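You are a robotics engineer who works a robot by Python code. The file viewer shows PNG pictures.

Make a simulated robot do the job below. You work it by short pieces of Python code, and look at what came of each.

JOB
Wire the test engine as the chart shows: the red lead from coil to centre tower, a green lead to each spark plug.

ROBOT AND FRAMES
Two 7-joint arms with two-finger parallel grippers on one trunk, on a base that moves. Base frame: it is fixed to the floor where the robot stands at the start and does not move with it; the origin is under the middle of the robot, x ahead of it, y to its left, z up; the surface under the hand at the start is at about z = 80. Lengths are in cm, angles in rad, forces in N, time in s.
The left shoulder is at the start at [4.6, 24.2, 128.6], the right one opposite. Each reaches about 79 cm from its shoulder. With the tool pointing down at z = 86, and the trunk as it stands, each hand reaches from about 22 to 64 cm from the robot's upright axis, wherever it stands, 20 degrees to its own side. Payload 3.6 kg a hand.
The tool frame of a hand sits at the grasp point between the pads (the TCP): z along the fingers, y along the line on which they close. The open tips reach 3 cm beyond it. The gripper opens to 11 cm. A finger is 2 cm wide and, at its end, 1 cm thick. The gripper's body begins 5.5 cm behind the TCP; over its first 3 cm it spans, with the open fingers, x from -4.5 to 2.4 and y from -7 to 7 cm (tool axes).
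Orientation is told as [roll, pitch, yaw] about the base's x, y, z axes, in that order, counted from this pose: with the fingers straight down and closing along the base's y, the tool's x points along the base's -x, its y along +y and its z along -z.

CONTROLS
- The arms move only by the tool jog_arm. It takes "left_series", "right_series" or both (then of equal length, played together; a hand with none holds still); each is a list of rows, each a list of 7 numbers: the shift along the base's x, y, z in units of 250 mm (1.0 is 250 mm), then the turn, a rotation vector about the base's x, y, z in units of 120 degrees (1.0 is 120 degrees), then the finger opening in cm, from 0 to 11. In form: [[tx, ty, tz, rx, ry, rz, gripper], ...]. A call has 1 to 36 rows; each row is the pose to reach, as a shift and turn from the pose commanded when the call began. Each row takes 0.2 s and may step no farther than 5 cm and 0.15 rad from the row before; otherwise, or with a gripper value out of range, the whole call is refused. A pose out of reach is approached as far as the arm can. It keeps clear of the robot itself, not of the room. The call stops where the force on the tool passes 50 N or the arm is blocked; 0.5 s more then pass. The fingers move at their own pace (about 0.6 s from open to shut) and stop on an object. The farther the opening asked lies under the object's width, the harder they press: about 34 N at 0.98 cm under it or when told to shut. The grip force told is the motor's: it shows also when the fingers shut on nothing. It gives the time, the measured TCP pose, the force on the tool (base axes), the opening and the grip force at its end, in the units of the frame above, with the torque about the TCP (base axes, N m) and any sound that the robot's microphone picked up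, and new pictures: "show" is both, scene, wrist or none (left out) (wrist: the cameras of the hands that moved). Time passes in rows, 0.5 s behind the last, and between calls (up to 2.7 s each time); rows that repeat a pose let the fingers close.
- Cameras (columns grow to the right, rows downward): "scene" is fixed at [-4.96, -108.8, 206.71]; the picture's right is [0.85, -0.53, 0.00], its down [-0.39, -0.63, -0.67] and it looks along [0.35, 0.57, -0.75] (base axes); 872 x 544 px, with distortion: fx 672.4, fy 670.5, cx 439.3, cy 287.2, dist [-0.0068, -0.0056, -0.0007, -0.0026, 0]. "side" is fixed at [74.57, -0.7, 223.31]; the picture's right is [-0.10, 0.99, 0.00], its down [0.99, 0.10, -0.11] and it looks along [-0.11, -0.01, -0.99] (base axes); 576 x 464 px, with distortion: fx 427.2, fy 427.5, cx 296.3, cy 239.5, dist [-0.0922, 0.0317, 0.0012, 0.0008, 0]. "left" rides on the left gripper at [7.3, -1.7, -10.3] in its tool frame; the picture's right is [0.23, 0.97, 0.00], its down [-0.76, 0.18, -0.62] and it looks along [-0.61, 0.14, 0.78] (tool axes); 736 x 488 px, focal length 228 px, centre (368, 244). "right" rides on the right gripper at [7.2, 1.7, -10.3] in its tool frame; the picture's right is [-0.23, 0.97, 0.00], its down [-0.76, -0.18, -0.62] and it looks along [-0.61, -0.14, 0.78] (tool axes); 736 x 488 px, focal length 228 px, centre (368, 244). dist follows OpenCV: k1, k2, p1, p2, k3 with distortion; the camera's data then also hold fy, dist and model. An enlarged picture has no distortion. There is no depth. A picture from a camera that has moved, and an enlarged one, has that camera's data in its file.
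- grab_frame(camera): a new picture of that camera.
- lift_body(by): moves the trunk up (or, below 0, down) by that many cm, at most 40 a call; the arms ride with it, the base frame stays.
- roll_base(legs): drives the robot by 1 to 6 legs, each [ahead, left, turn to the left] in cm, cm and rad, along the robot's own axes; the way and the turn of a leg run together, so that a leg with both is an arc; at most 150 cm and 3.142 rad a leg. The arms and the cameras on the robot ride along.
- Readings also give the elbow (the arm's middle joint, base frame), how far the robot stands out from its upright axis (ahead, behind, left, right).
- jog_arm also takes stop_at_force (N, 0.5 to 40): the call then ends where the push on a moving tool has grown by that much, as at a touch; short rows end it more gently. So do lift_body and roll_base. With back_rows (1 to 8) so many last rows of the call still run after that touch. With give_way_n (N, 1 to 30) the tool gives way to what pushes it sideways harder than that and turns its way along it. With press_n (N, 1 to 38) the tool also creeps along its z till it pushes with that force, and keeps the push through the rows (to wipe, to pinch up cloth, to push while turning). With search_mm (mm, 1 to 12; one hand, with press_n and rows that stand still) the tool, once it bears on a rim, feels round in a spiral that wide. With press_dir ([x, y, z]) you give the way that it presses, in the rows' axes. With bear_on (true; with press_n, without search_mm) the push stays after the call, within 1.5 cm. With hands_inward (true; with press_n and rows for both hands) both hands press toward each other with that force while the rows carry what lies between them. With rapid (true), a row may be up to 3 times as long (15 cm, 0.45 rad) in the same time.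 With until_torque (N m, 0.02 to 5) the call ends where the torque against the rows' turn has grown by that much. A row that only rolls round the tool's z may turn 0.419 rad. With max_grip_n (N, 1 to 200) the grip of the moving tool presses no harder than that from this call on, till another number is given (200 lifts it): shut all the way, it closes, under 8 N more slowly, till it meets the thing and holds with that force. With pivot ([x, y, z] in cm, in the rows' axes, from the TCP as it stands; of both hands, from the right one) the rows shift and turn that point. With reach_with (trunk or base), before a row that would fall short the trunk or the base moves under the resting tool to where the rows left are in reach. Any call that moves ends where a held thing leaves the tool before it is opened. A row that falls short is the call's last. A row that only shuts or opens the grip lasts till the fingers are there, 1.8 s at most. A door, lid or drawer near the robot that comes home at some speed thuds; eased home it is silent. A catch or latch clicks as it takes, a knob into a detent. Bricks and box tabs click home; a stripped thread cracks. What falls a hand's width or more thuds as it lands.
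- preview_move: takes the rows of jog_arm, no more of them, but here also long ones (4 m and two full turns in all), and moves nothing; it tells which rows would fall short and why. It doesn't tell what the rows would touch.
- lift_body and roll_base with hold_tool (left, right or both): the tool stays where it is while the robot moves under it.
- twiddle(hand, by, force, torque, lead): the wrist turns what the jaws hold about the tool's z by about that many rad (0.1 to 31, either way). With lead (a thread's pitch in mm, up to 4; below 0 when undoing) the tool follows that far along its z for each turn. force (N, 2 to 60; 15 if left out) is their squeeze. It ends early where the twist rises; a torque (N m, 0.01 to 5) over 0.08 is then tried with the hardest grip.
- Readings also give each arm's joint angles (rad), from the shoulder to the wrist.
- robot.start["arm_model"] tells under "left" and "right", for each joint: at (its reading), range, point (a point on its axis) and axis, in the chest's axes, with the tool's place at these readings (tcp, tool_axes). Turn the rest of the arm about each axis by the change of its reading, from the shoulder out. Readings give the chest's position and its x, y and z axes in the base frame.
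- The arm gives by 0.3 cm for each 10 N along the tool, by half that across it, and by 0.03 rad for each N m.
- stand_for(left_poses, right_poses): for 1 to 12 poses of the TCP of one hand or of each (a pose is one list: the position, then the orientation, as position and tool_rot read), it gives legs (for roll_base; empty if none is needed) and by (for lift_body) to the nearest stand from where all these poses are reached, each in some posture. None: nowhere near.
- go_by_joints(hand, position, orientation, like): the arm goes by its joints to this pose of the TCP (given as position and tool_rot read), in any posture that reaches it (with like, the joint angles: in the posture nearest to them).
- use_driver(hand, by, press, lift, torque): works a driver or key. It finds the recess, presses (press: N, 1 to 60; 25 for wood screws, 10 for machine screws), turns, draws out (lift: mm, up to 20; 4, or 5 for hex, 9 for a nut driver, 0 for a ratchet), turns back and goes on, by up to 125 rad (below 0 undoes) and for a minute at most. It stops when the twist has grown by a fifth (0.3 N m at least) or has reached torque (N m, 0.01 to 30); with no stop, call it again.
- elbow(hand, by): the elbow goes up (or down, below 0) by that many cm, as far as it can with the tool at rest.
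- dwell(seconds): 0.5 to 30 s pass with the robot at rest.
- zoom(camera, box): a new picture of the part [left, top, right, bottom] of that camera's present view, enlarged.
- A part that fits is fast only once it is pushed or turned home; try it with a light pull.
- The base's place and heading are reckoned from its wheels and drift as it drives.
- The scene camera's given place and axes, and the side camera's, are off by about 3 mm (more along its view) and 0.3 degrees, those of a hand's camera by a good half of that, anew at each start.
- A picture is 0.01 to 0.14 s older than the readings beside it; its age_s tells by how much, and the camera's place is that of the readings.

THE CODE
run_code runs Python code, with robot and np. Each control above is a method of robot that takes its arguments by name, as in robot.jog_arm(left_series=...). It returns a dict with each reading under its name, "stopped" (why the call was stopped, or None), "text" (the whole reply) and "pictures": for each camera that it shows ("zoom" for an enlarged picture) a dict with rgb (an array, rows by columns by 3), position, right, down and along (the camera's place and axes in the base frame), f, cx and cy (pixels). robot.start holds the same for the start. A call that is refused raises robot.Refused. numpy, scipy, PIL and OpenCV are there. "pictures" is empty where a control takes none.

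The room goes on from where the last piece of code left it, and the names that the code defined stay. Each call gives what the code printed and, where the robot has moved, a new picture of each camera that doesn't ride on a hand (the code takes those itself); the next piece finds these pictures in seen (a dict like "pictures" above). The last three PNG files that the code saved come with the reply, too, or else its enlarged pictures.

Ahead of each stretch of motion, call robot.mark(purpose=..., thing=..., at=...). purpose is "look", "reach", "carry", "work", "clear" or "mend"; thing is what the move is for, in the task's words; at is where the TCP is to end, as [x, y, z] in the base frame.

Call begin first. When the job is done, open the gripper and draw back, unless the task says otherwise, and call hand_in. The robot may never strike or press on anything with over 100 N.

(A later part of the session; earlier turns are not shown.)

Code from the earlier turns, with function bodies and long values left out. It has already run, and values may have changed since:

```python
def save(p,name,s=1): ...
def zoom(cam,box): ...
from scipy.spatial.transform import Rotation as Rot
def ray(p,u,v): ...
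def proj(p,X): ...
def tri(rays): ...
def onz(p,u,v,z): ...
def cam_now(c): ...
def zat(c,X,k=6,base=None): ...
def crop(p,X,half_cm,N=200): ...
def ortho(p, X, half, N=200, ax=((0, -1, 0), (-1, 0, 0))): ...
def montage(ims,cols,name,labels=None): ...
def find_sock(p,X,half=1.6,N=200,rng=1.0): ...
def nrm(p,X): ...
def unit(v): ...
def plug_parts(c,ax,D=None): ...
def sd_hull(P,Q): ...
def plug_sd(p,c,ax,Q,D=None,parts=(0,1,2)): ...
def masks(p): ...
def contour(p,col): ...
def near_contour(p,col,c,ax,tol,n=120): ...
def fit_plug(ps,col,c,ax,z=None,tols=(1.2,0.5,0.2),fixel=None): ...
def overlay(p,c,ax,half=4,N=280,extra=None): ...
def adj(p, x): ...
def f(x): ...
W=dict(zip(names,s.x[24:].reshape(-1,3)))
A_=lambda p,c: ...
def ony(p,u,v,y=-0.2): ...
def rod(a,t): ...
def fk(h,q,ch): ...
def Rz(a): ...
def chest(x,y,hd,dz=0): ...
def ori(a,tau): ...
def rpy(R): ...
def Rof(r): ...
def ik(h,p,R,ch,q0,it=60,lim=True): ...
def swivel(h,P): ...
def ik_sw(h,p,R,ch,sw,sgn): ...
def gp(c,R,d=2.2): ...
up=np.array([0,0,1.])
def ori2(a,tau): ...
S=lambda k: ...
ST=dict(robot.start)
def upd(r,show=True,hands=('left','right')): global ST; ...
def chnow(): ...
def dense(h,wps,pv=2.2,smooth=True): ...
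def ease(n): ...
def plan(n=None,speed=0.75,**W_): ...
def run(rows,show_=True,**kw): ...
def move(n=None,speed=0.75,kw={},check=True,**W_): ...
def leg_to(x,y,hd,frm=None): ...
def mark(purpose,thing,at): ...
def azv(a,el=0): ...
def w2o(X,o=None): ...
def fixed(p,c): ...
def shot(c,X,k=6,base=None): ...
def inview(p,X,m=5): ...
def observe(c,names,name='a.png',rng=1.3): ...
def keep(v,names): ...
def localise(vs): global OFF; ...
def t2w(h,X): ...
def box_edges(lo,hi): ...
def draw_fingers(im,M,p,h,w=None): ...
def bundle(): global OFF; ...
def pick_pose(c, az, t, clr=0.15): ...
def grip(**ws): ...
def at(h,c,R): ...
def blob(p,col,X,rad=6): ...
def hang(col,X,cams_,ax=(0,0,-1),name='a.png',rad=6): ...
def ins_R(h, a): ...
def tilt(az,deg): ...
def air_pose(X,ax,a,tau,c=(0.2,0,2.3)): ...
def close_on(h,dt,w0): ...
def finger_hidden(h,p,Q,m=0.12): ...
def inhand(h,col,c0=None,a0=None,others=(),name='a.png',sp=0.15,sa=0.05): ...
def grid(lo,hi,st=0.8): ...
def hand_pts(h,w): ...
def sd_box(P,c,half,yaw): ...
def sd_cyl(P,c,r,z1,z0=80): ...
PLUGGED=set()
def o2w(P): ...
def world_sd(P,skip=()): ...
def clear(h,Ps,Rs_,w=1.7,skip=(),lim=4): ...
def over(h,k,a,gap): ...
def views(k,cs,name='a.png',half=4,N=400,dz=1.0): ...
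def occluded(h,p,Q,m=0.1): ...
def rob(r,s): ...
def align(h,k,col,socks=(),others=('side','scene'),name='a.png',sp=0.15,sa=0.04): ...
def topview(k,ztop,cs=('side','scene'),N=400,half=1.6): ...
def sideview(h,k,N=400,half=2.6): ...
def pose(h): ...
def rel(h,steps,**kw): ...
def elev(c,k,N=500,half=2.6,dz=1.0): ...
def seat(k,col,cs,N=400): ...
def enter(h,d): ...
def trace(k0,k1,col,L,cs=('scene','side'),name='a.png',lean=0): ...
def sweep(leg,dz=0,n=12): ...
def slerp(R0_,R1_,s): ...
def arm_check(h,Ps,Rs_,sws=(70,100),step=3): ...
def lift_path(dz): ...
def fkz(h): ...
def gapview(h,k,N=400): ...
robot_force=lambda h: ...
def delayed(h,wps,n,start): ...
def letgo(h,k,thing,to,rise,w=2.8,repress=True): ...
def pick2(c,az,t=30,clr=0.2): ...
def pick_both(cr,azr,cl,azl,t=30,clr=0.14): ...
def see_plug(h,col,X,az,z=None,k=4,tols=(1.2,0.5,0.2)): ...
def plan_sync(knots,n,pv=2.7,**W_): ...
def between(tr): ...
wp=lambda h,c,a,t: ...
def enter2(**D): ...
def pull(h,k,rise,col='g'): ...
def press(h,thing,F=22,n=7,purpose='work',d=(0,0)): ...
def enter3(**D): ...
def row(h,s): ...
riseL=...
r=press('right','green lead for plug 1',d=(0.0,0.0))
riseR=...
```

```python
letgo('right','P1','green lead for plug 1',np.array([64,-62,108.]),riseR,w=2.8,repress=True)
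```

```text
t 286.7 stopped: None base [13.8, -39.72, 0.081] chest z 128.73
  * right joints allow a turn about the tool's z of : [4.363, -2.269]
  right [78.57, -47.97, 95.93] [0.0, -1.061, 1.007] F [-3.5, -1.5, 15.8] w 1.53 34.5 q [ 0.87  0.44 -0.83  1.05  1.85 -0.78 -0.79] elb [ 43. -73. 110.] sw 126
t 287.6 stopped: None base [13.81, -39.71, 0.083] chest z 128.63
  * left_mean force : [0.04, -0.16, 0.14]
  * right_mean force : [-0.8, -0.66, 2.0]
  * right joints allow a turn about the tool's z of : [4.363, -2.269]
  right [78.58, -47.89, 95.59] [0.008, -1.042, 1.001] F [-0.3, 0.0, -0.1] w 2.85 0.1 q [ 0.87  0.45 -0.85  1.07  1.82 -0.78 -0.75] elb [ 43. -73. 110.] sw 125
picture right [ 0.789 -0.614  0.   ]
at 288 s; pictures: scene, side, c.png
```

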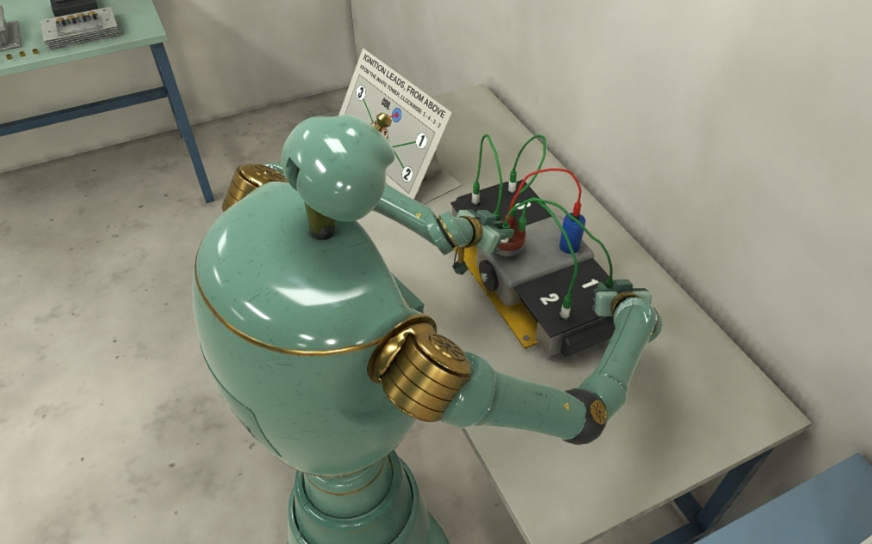

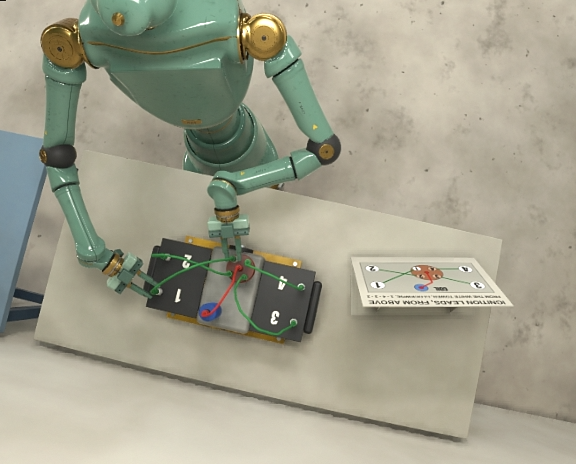

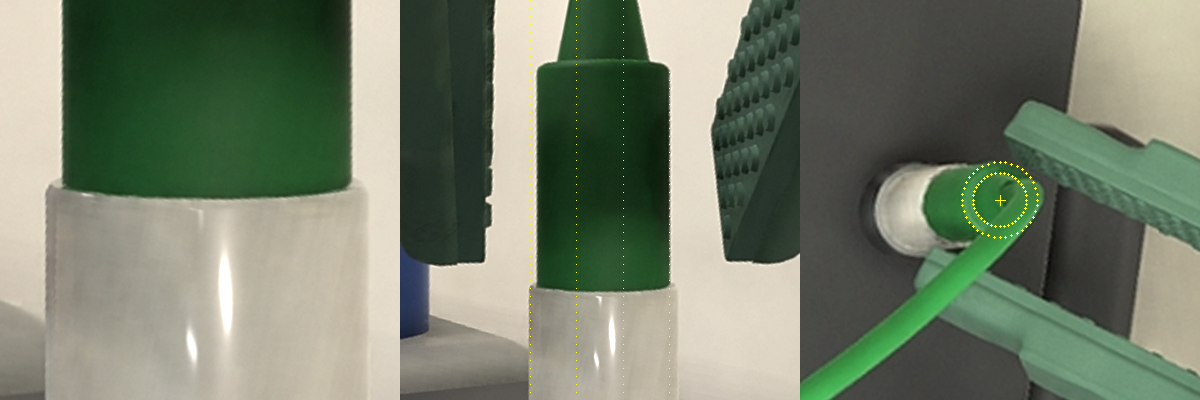

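```python
print(W.keys(),PLUGGED)
ims=[]
for k in ('T1','T2','T3','T4','TC'):
    try: ims.append(gapview('left',k,300))
    except Exception as e: print(k,e)
montage(ims,5,'a.png')
pL,RL=pose('left'); pR,RR=pose('right')
eL=np.array([56.,-17.,110.]); eR=np.array([66.,-62.,108.])
rows,tr=plan_sync([0.4,1],11,left=[(pL-6.5*RL[:,2],RL,2.4),(eL,RL,6)],right=[(pR-7.5*RR[:,2],RR,2.8),(eR,Rot.from_euler('z',-20,degrees=True).as_matrix()@RR,6)])
for h in ('left','right'):
    print(np.round(tr[h][0],1)); clear(h,tr[h][0][1:],tr[h][1][1:],w=2.6)
print(robot.preview_move(**rows)['text'])
```

```text
dict_keys(['T1', 'T4', 'T3', 'T2', 'TC', 'coil', 'P1', 'P2', 'P3', 'P4', 'A0', 'A1', 'B0', 'B1', 'C0', 'C1', 'D0', 'D1', 'R0', 'R1']) {'T4', 'P1', 'P2', 'P3', 'T1', 'P4', 'T3', 'T2', 'coil', 'TC'}
left max step 2.15 0.0
right max step 3.31 0.075
[[ 66.3 -22.4 100.8]
 [ 65.5 -22.5 101.2]
 [ 64.  -22.7 102.1]
 [ 62.2 -22.9 103.2]
 [ 60.7 -22.6 104.3]
 [ 59.5 -21.5 105.6]
 [ 58.5 -20.1 106.9]
 [ 57.4 -18.8 108.2]
 [ 56.5 -17.7 109.3]
 [ 56.1 -17.1 109.9]
 [ 56.  -17.  110. ]]
left clearance [('fing-T1', 0.2), ('fing-T4', 1.6), ('fing-TC', 1.8), ('fing-cable4', 2.4), ('fing-cableR', 2.5), ('fing-cap', 2.8), ('fing-T2', 3.3)]
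[[ 78.5 -48.   95.7]
 [ 78.  -48.7  96.2]
 [ 77.  -50.2  97.2]
 [ 75.9 -52.   98.5]
 [ 74.5 -53.8 100. ]
 [ 72.6 -55.7 101.8]
 [ 70.6 -57.6 103.6]
 [ 68.6 -59.5 105.5]
 [ 67.  -61.1 107. ]
 [ 66.1 -61.9 107.9]
 [ 66.  -62.  108. ]]
right clearance [('fing-P1', 0.7)]
every row is in reach
at 288 s; pictures: scene, side, a.png
```

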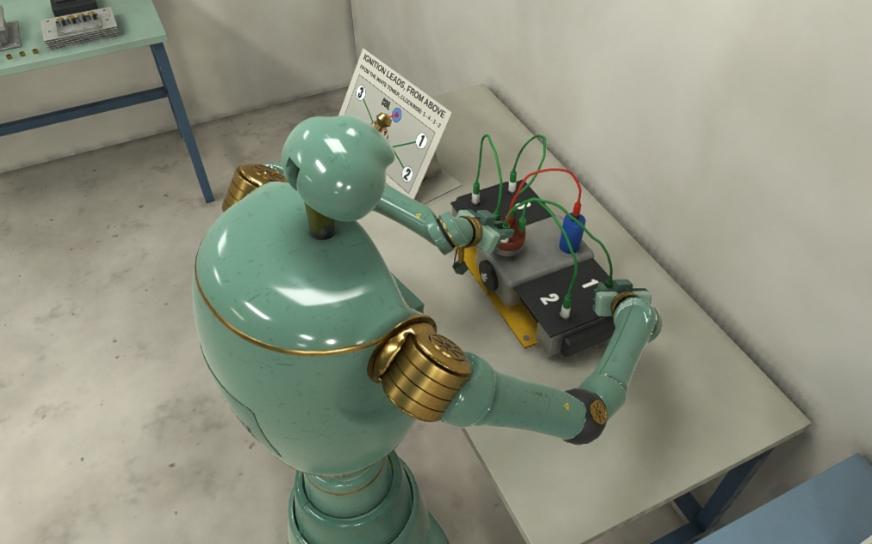

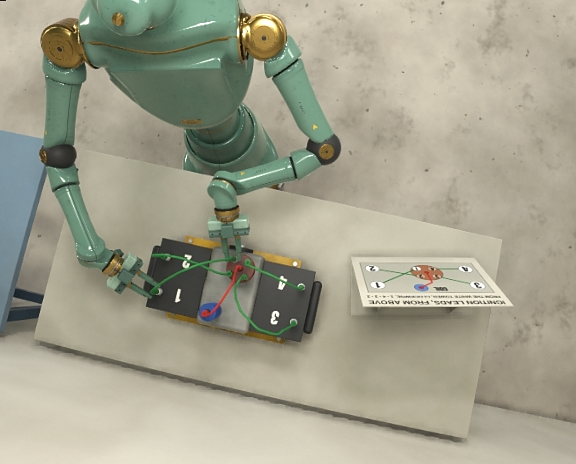

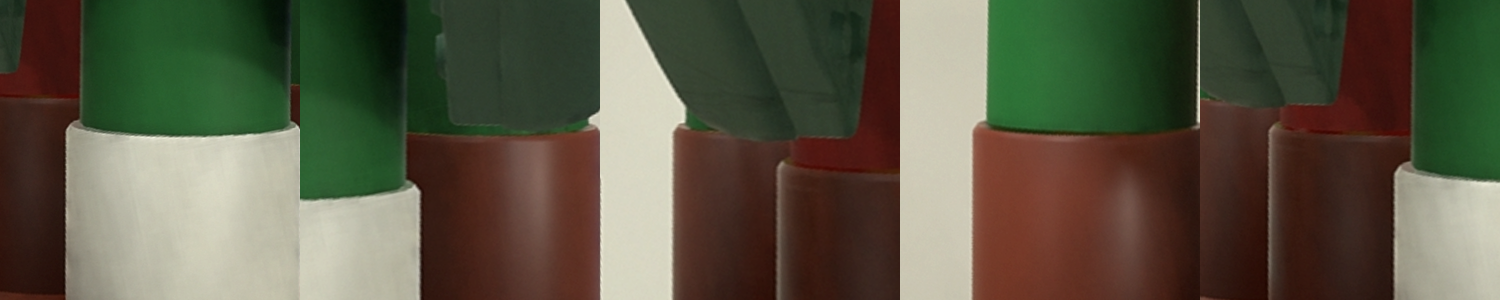

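```python
eL=np.array([55.,-14.,110.])
rows,tr=plan_sync([0.4,1],11,left=[(pL-6.5*RL[:,2]+[0,-0.2,0],RL,2.4),(eL,Rot.from_euler('z',-15,degrees=True).as_matrix()@RL,6)],right=[(pR-7.5*RR[:,2],RR,2.8),(eR,Rot.from_euler('z',-20,degrees=True).as_matrix()@RR,6)])
for h in ('left','right'):
    clear(h,tr[h][0][1:5],tr[h][1][1:5],w=2.6); clear(h,tr[h][0][5:],tr[h][1][5:],w=6,lim=8)
t=robot.preview_move(**rows)['text']; print(t)
if t.startswith('every row is in reach'):
    mark('clear','green lead for plug 1',eR)
    r=run(rows); print(r.get('heard'))
```

```text
left max step 2.73 0.057
right max step 3.31 0.075
left clearance [('fing-T1', 0.2), ('fing-T4', 1.7), ('fing-TC', 1.8), ('fing-cable4', 2.4), ('fing-cableR', 2.5), ('fing-cap', 2.8), ('fing-T2', 3.3)]
left clearance [('fing-T1', 6.2), ('fing-cable4', 6.9), ('fing-T4', 7.0)]
right clearance [('fing-P1', 0.7)]
right clearance [('fing-cable2', 7.1), ('fing-P2', 7.5)]
every row is in reach
t 290.2 stopped: None base [13.81, -39.71, 0.081] chest z 128.63
  * left joints allow a turn about the tool's z of : [5.236, -2.618]
  * right joints allow a turn about the tool's z of : [2.793, -3.665]
  left [54.78, -14.05, 109.86] [0.003, -1.049, -0.119] F [-0.4, 0.1, -0.1] w 5.96 0.0 q [ 1.09  1.2  -1.39  2.51  0.56 -1.36  1.74] elb [ 26.  14. 122.] sw 93
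  right [66.12, -61.95, 108.23] [0.006, -1.042, 0.659] F [-0.5, 0.2, 0.0] w 5.93 0.0 q [ 0.59  1.2  -0.71  2.07  1.16 -0.65  0.42] elb [ 31. -91. 118.] sw 100
None
at 290 s; pictures: scene, side
```

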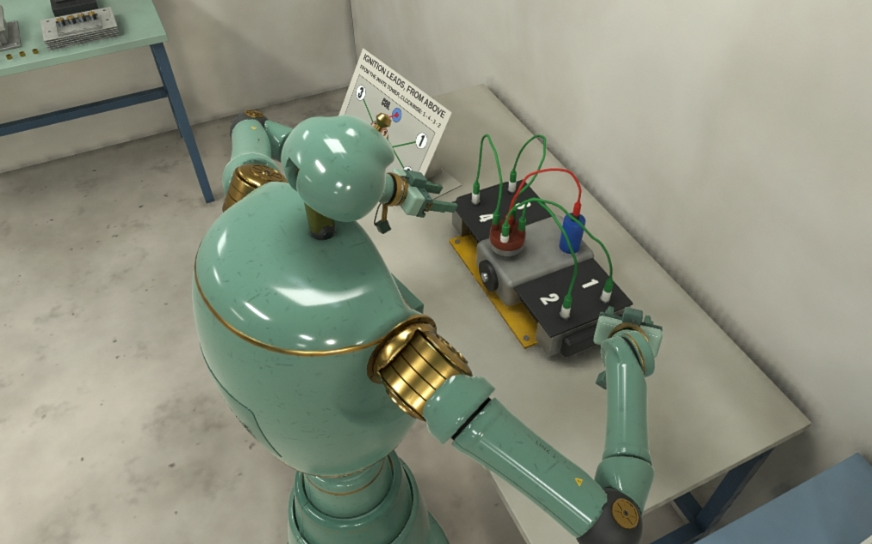

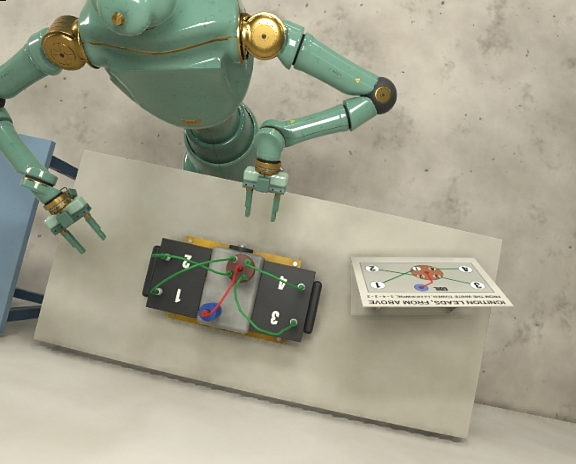

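```python
import cv2
ks=['T1','T2','T3','T4','TC','coil','P1','P2','P3','P4']
ims=[]
for cam in ('hand','scene'):
    for k in ks:
        c=('right' if k in('P1','P2','coil','T2','TC') else 'left') if cam=='hand' else cam
        X=w2o(W[k])+0.7*up
        try:
            z=shot(c,X,6); im=np.ascontiguousarray(crop(z,X,2.8,280)[0])
        except Exception as e:
            print(k,c,e); im=np.zeros((280,280,3),np.uint8)
        cv2.putText(im,k+' '+c,(4,18),cv2.FONT_HERSHEY_SIMPLEX,0.6,(255,255,0),2); ims.append(im)
montage(ims,5,'a.png')
z1=robot.zoom(camera='side',box=[135,215,335,365])['pictures']['zoom']['rgb'][::-1,::-1]
z2=robot.zoom(camera='side',box=[335,205,535,355])['pictures']['zoom']['rgb'][::-1,::-1]
from PIL import Image
Image.fromarray(np.hstack([z2,z1])).resize((int(2*z1.shape[1]*1.4),int(z1.shape[0]*1.4)),Image.LANCZOS).save('b.png')
l=robot.grab_frame(camera='left')['pictures']['left']['rgb'][::-1,::-1]; rr=robot.grab_frame(camera='right')['pictures']['right']['rgb'][::-1,::-1]
Image.fromarray(np.hstack([l,rr])).save('c.png')
```

```text
at 290 s; pictures: a.png, b.png, c.png
```

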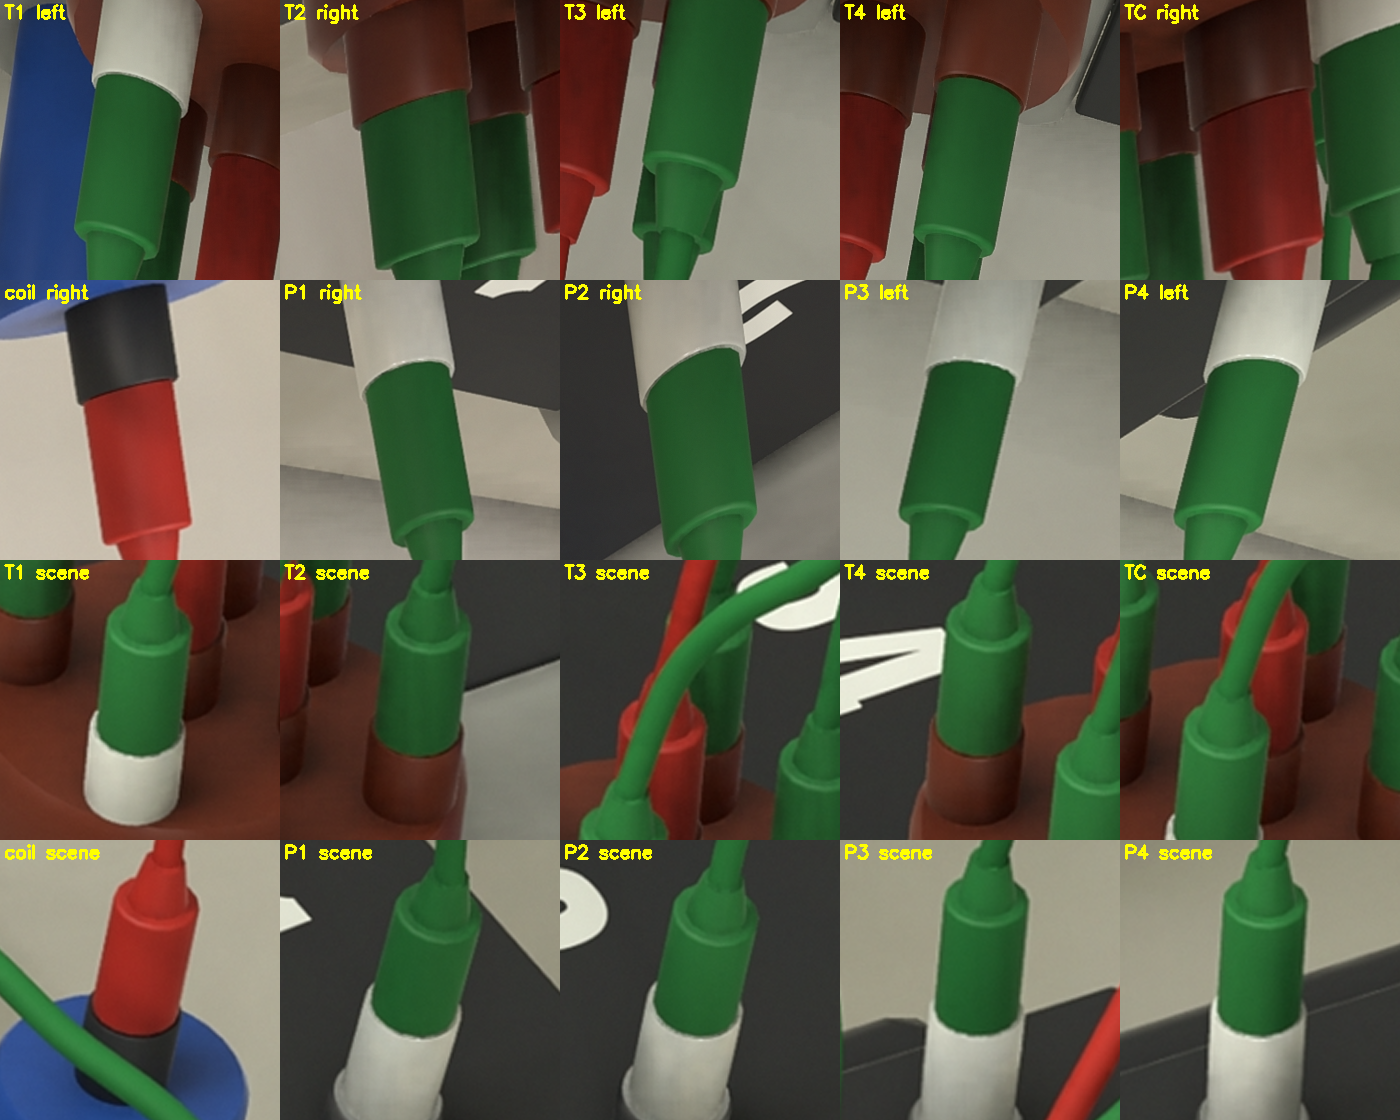

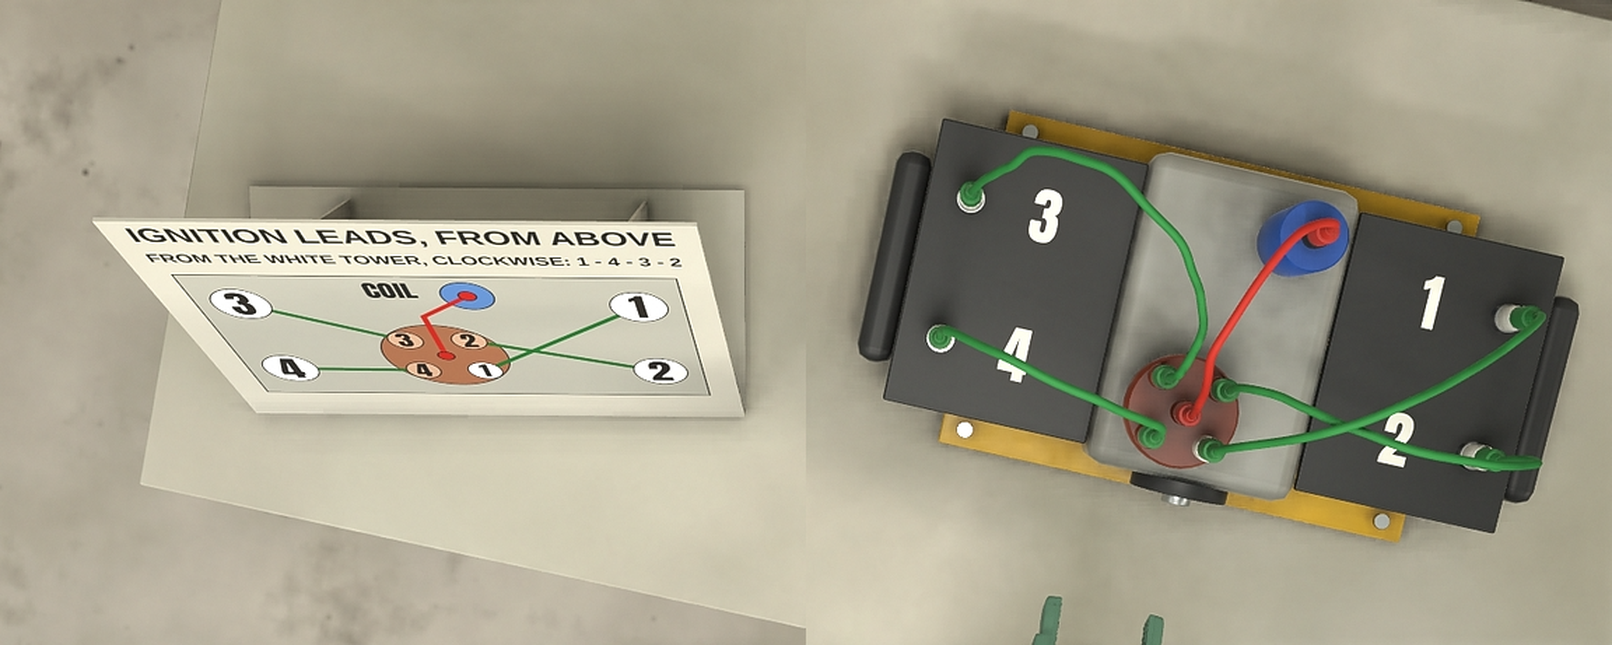

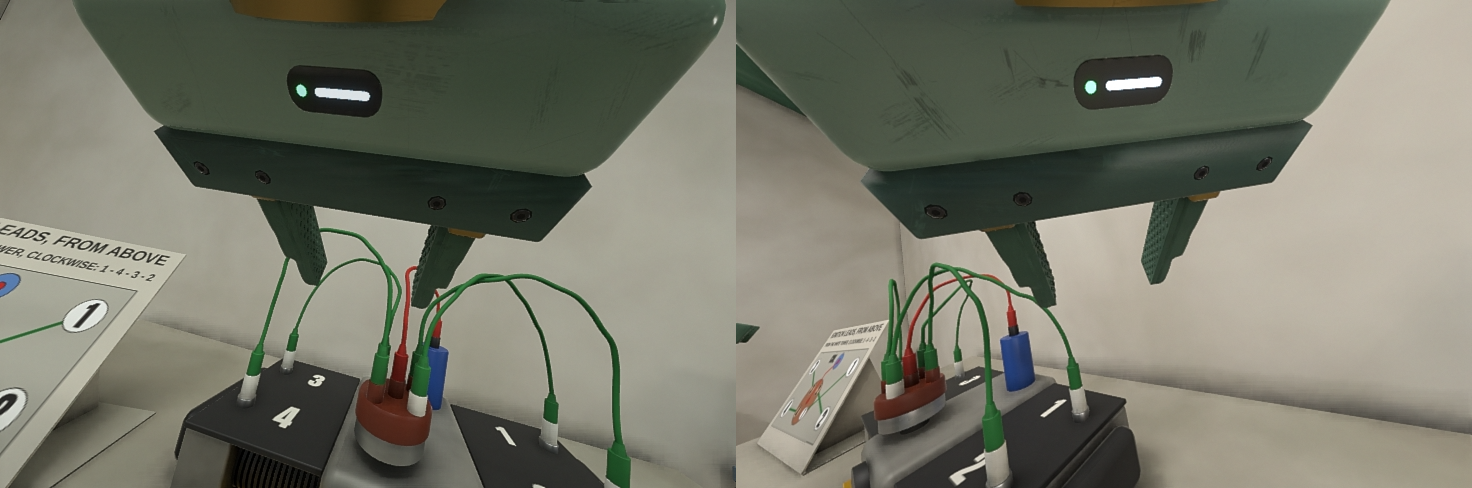

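Request:
hand_in()

```text
Handed in.
```

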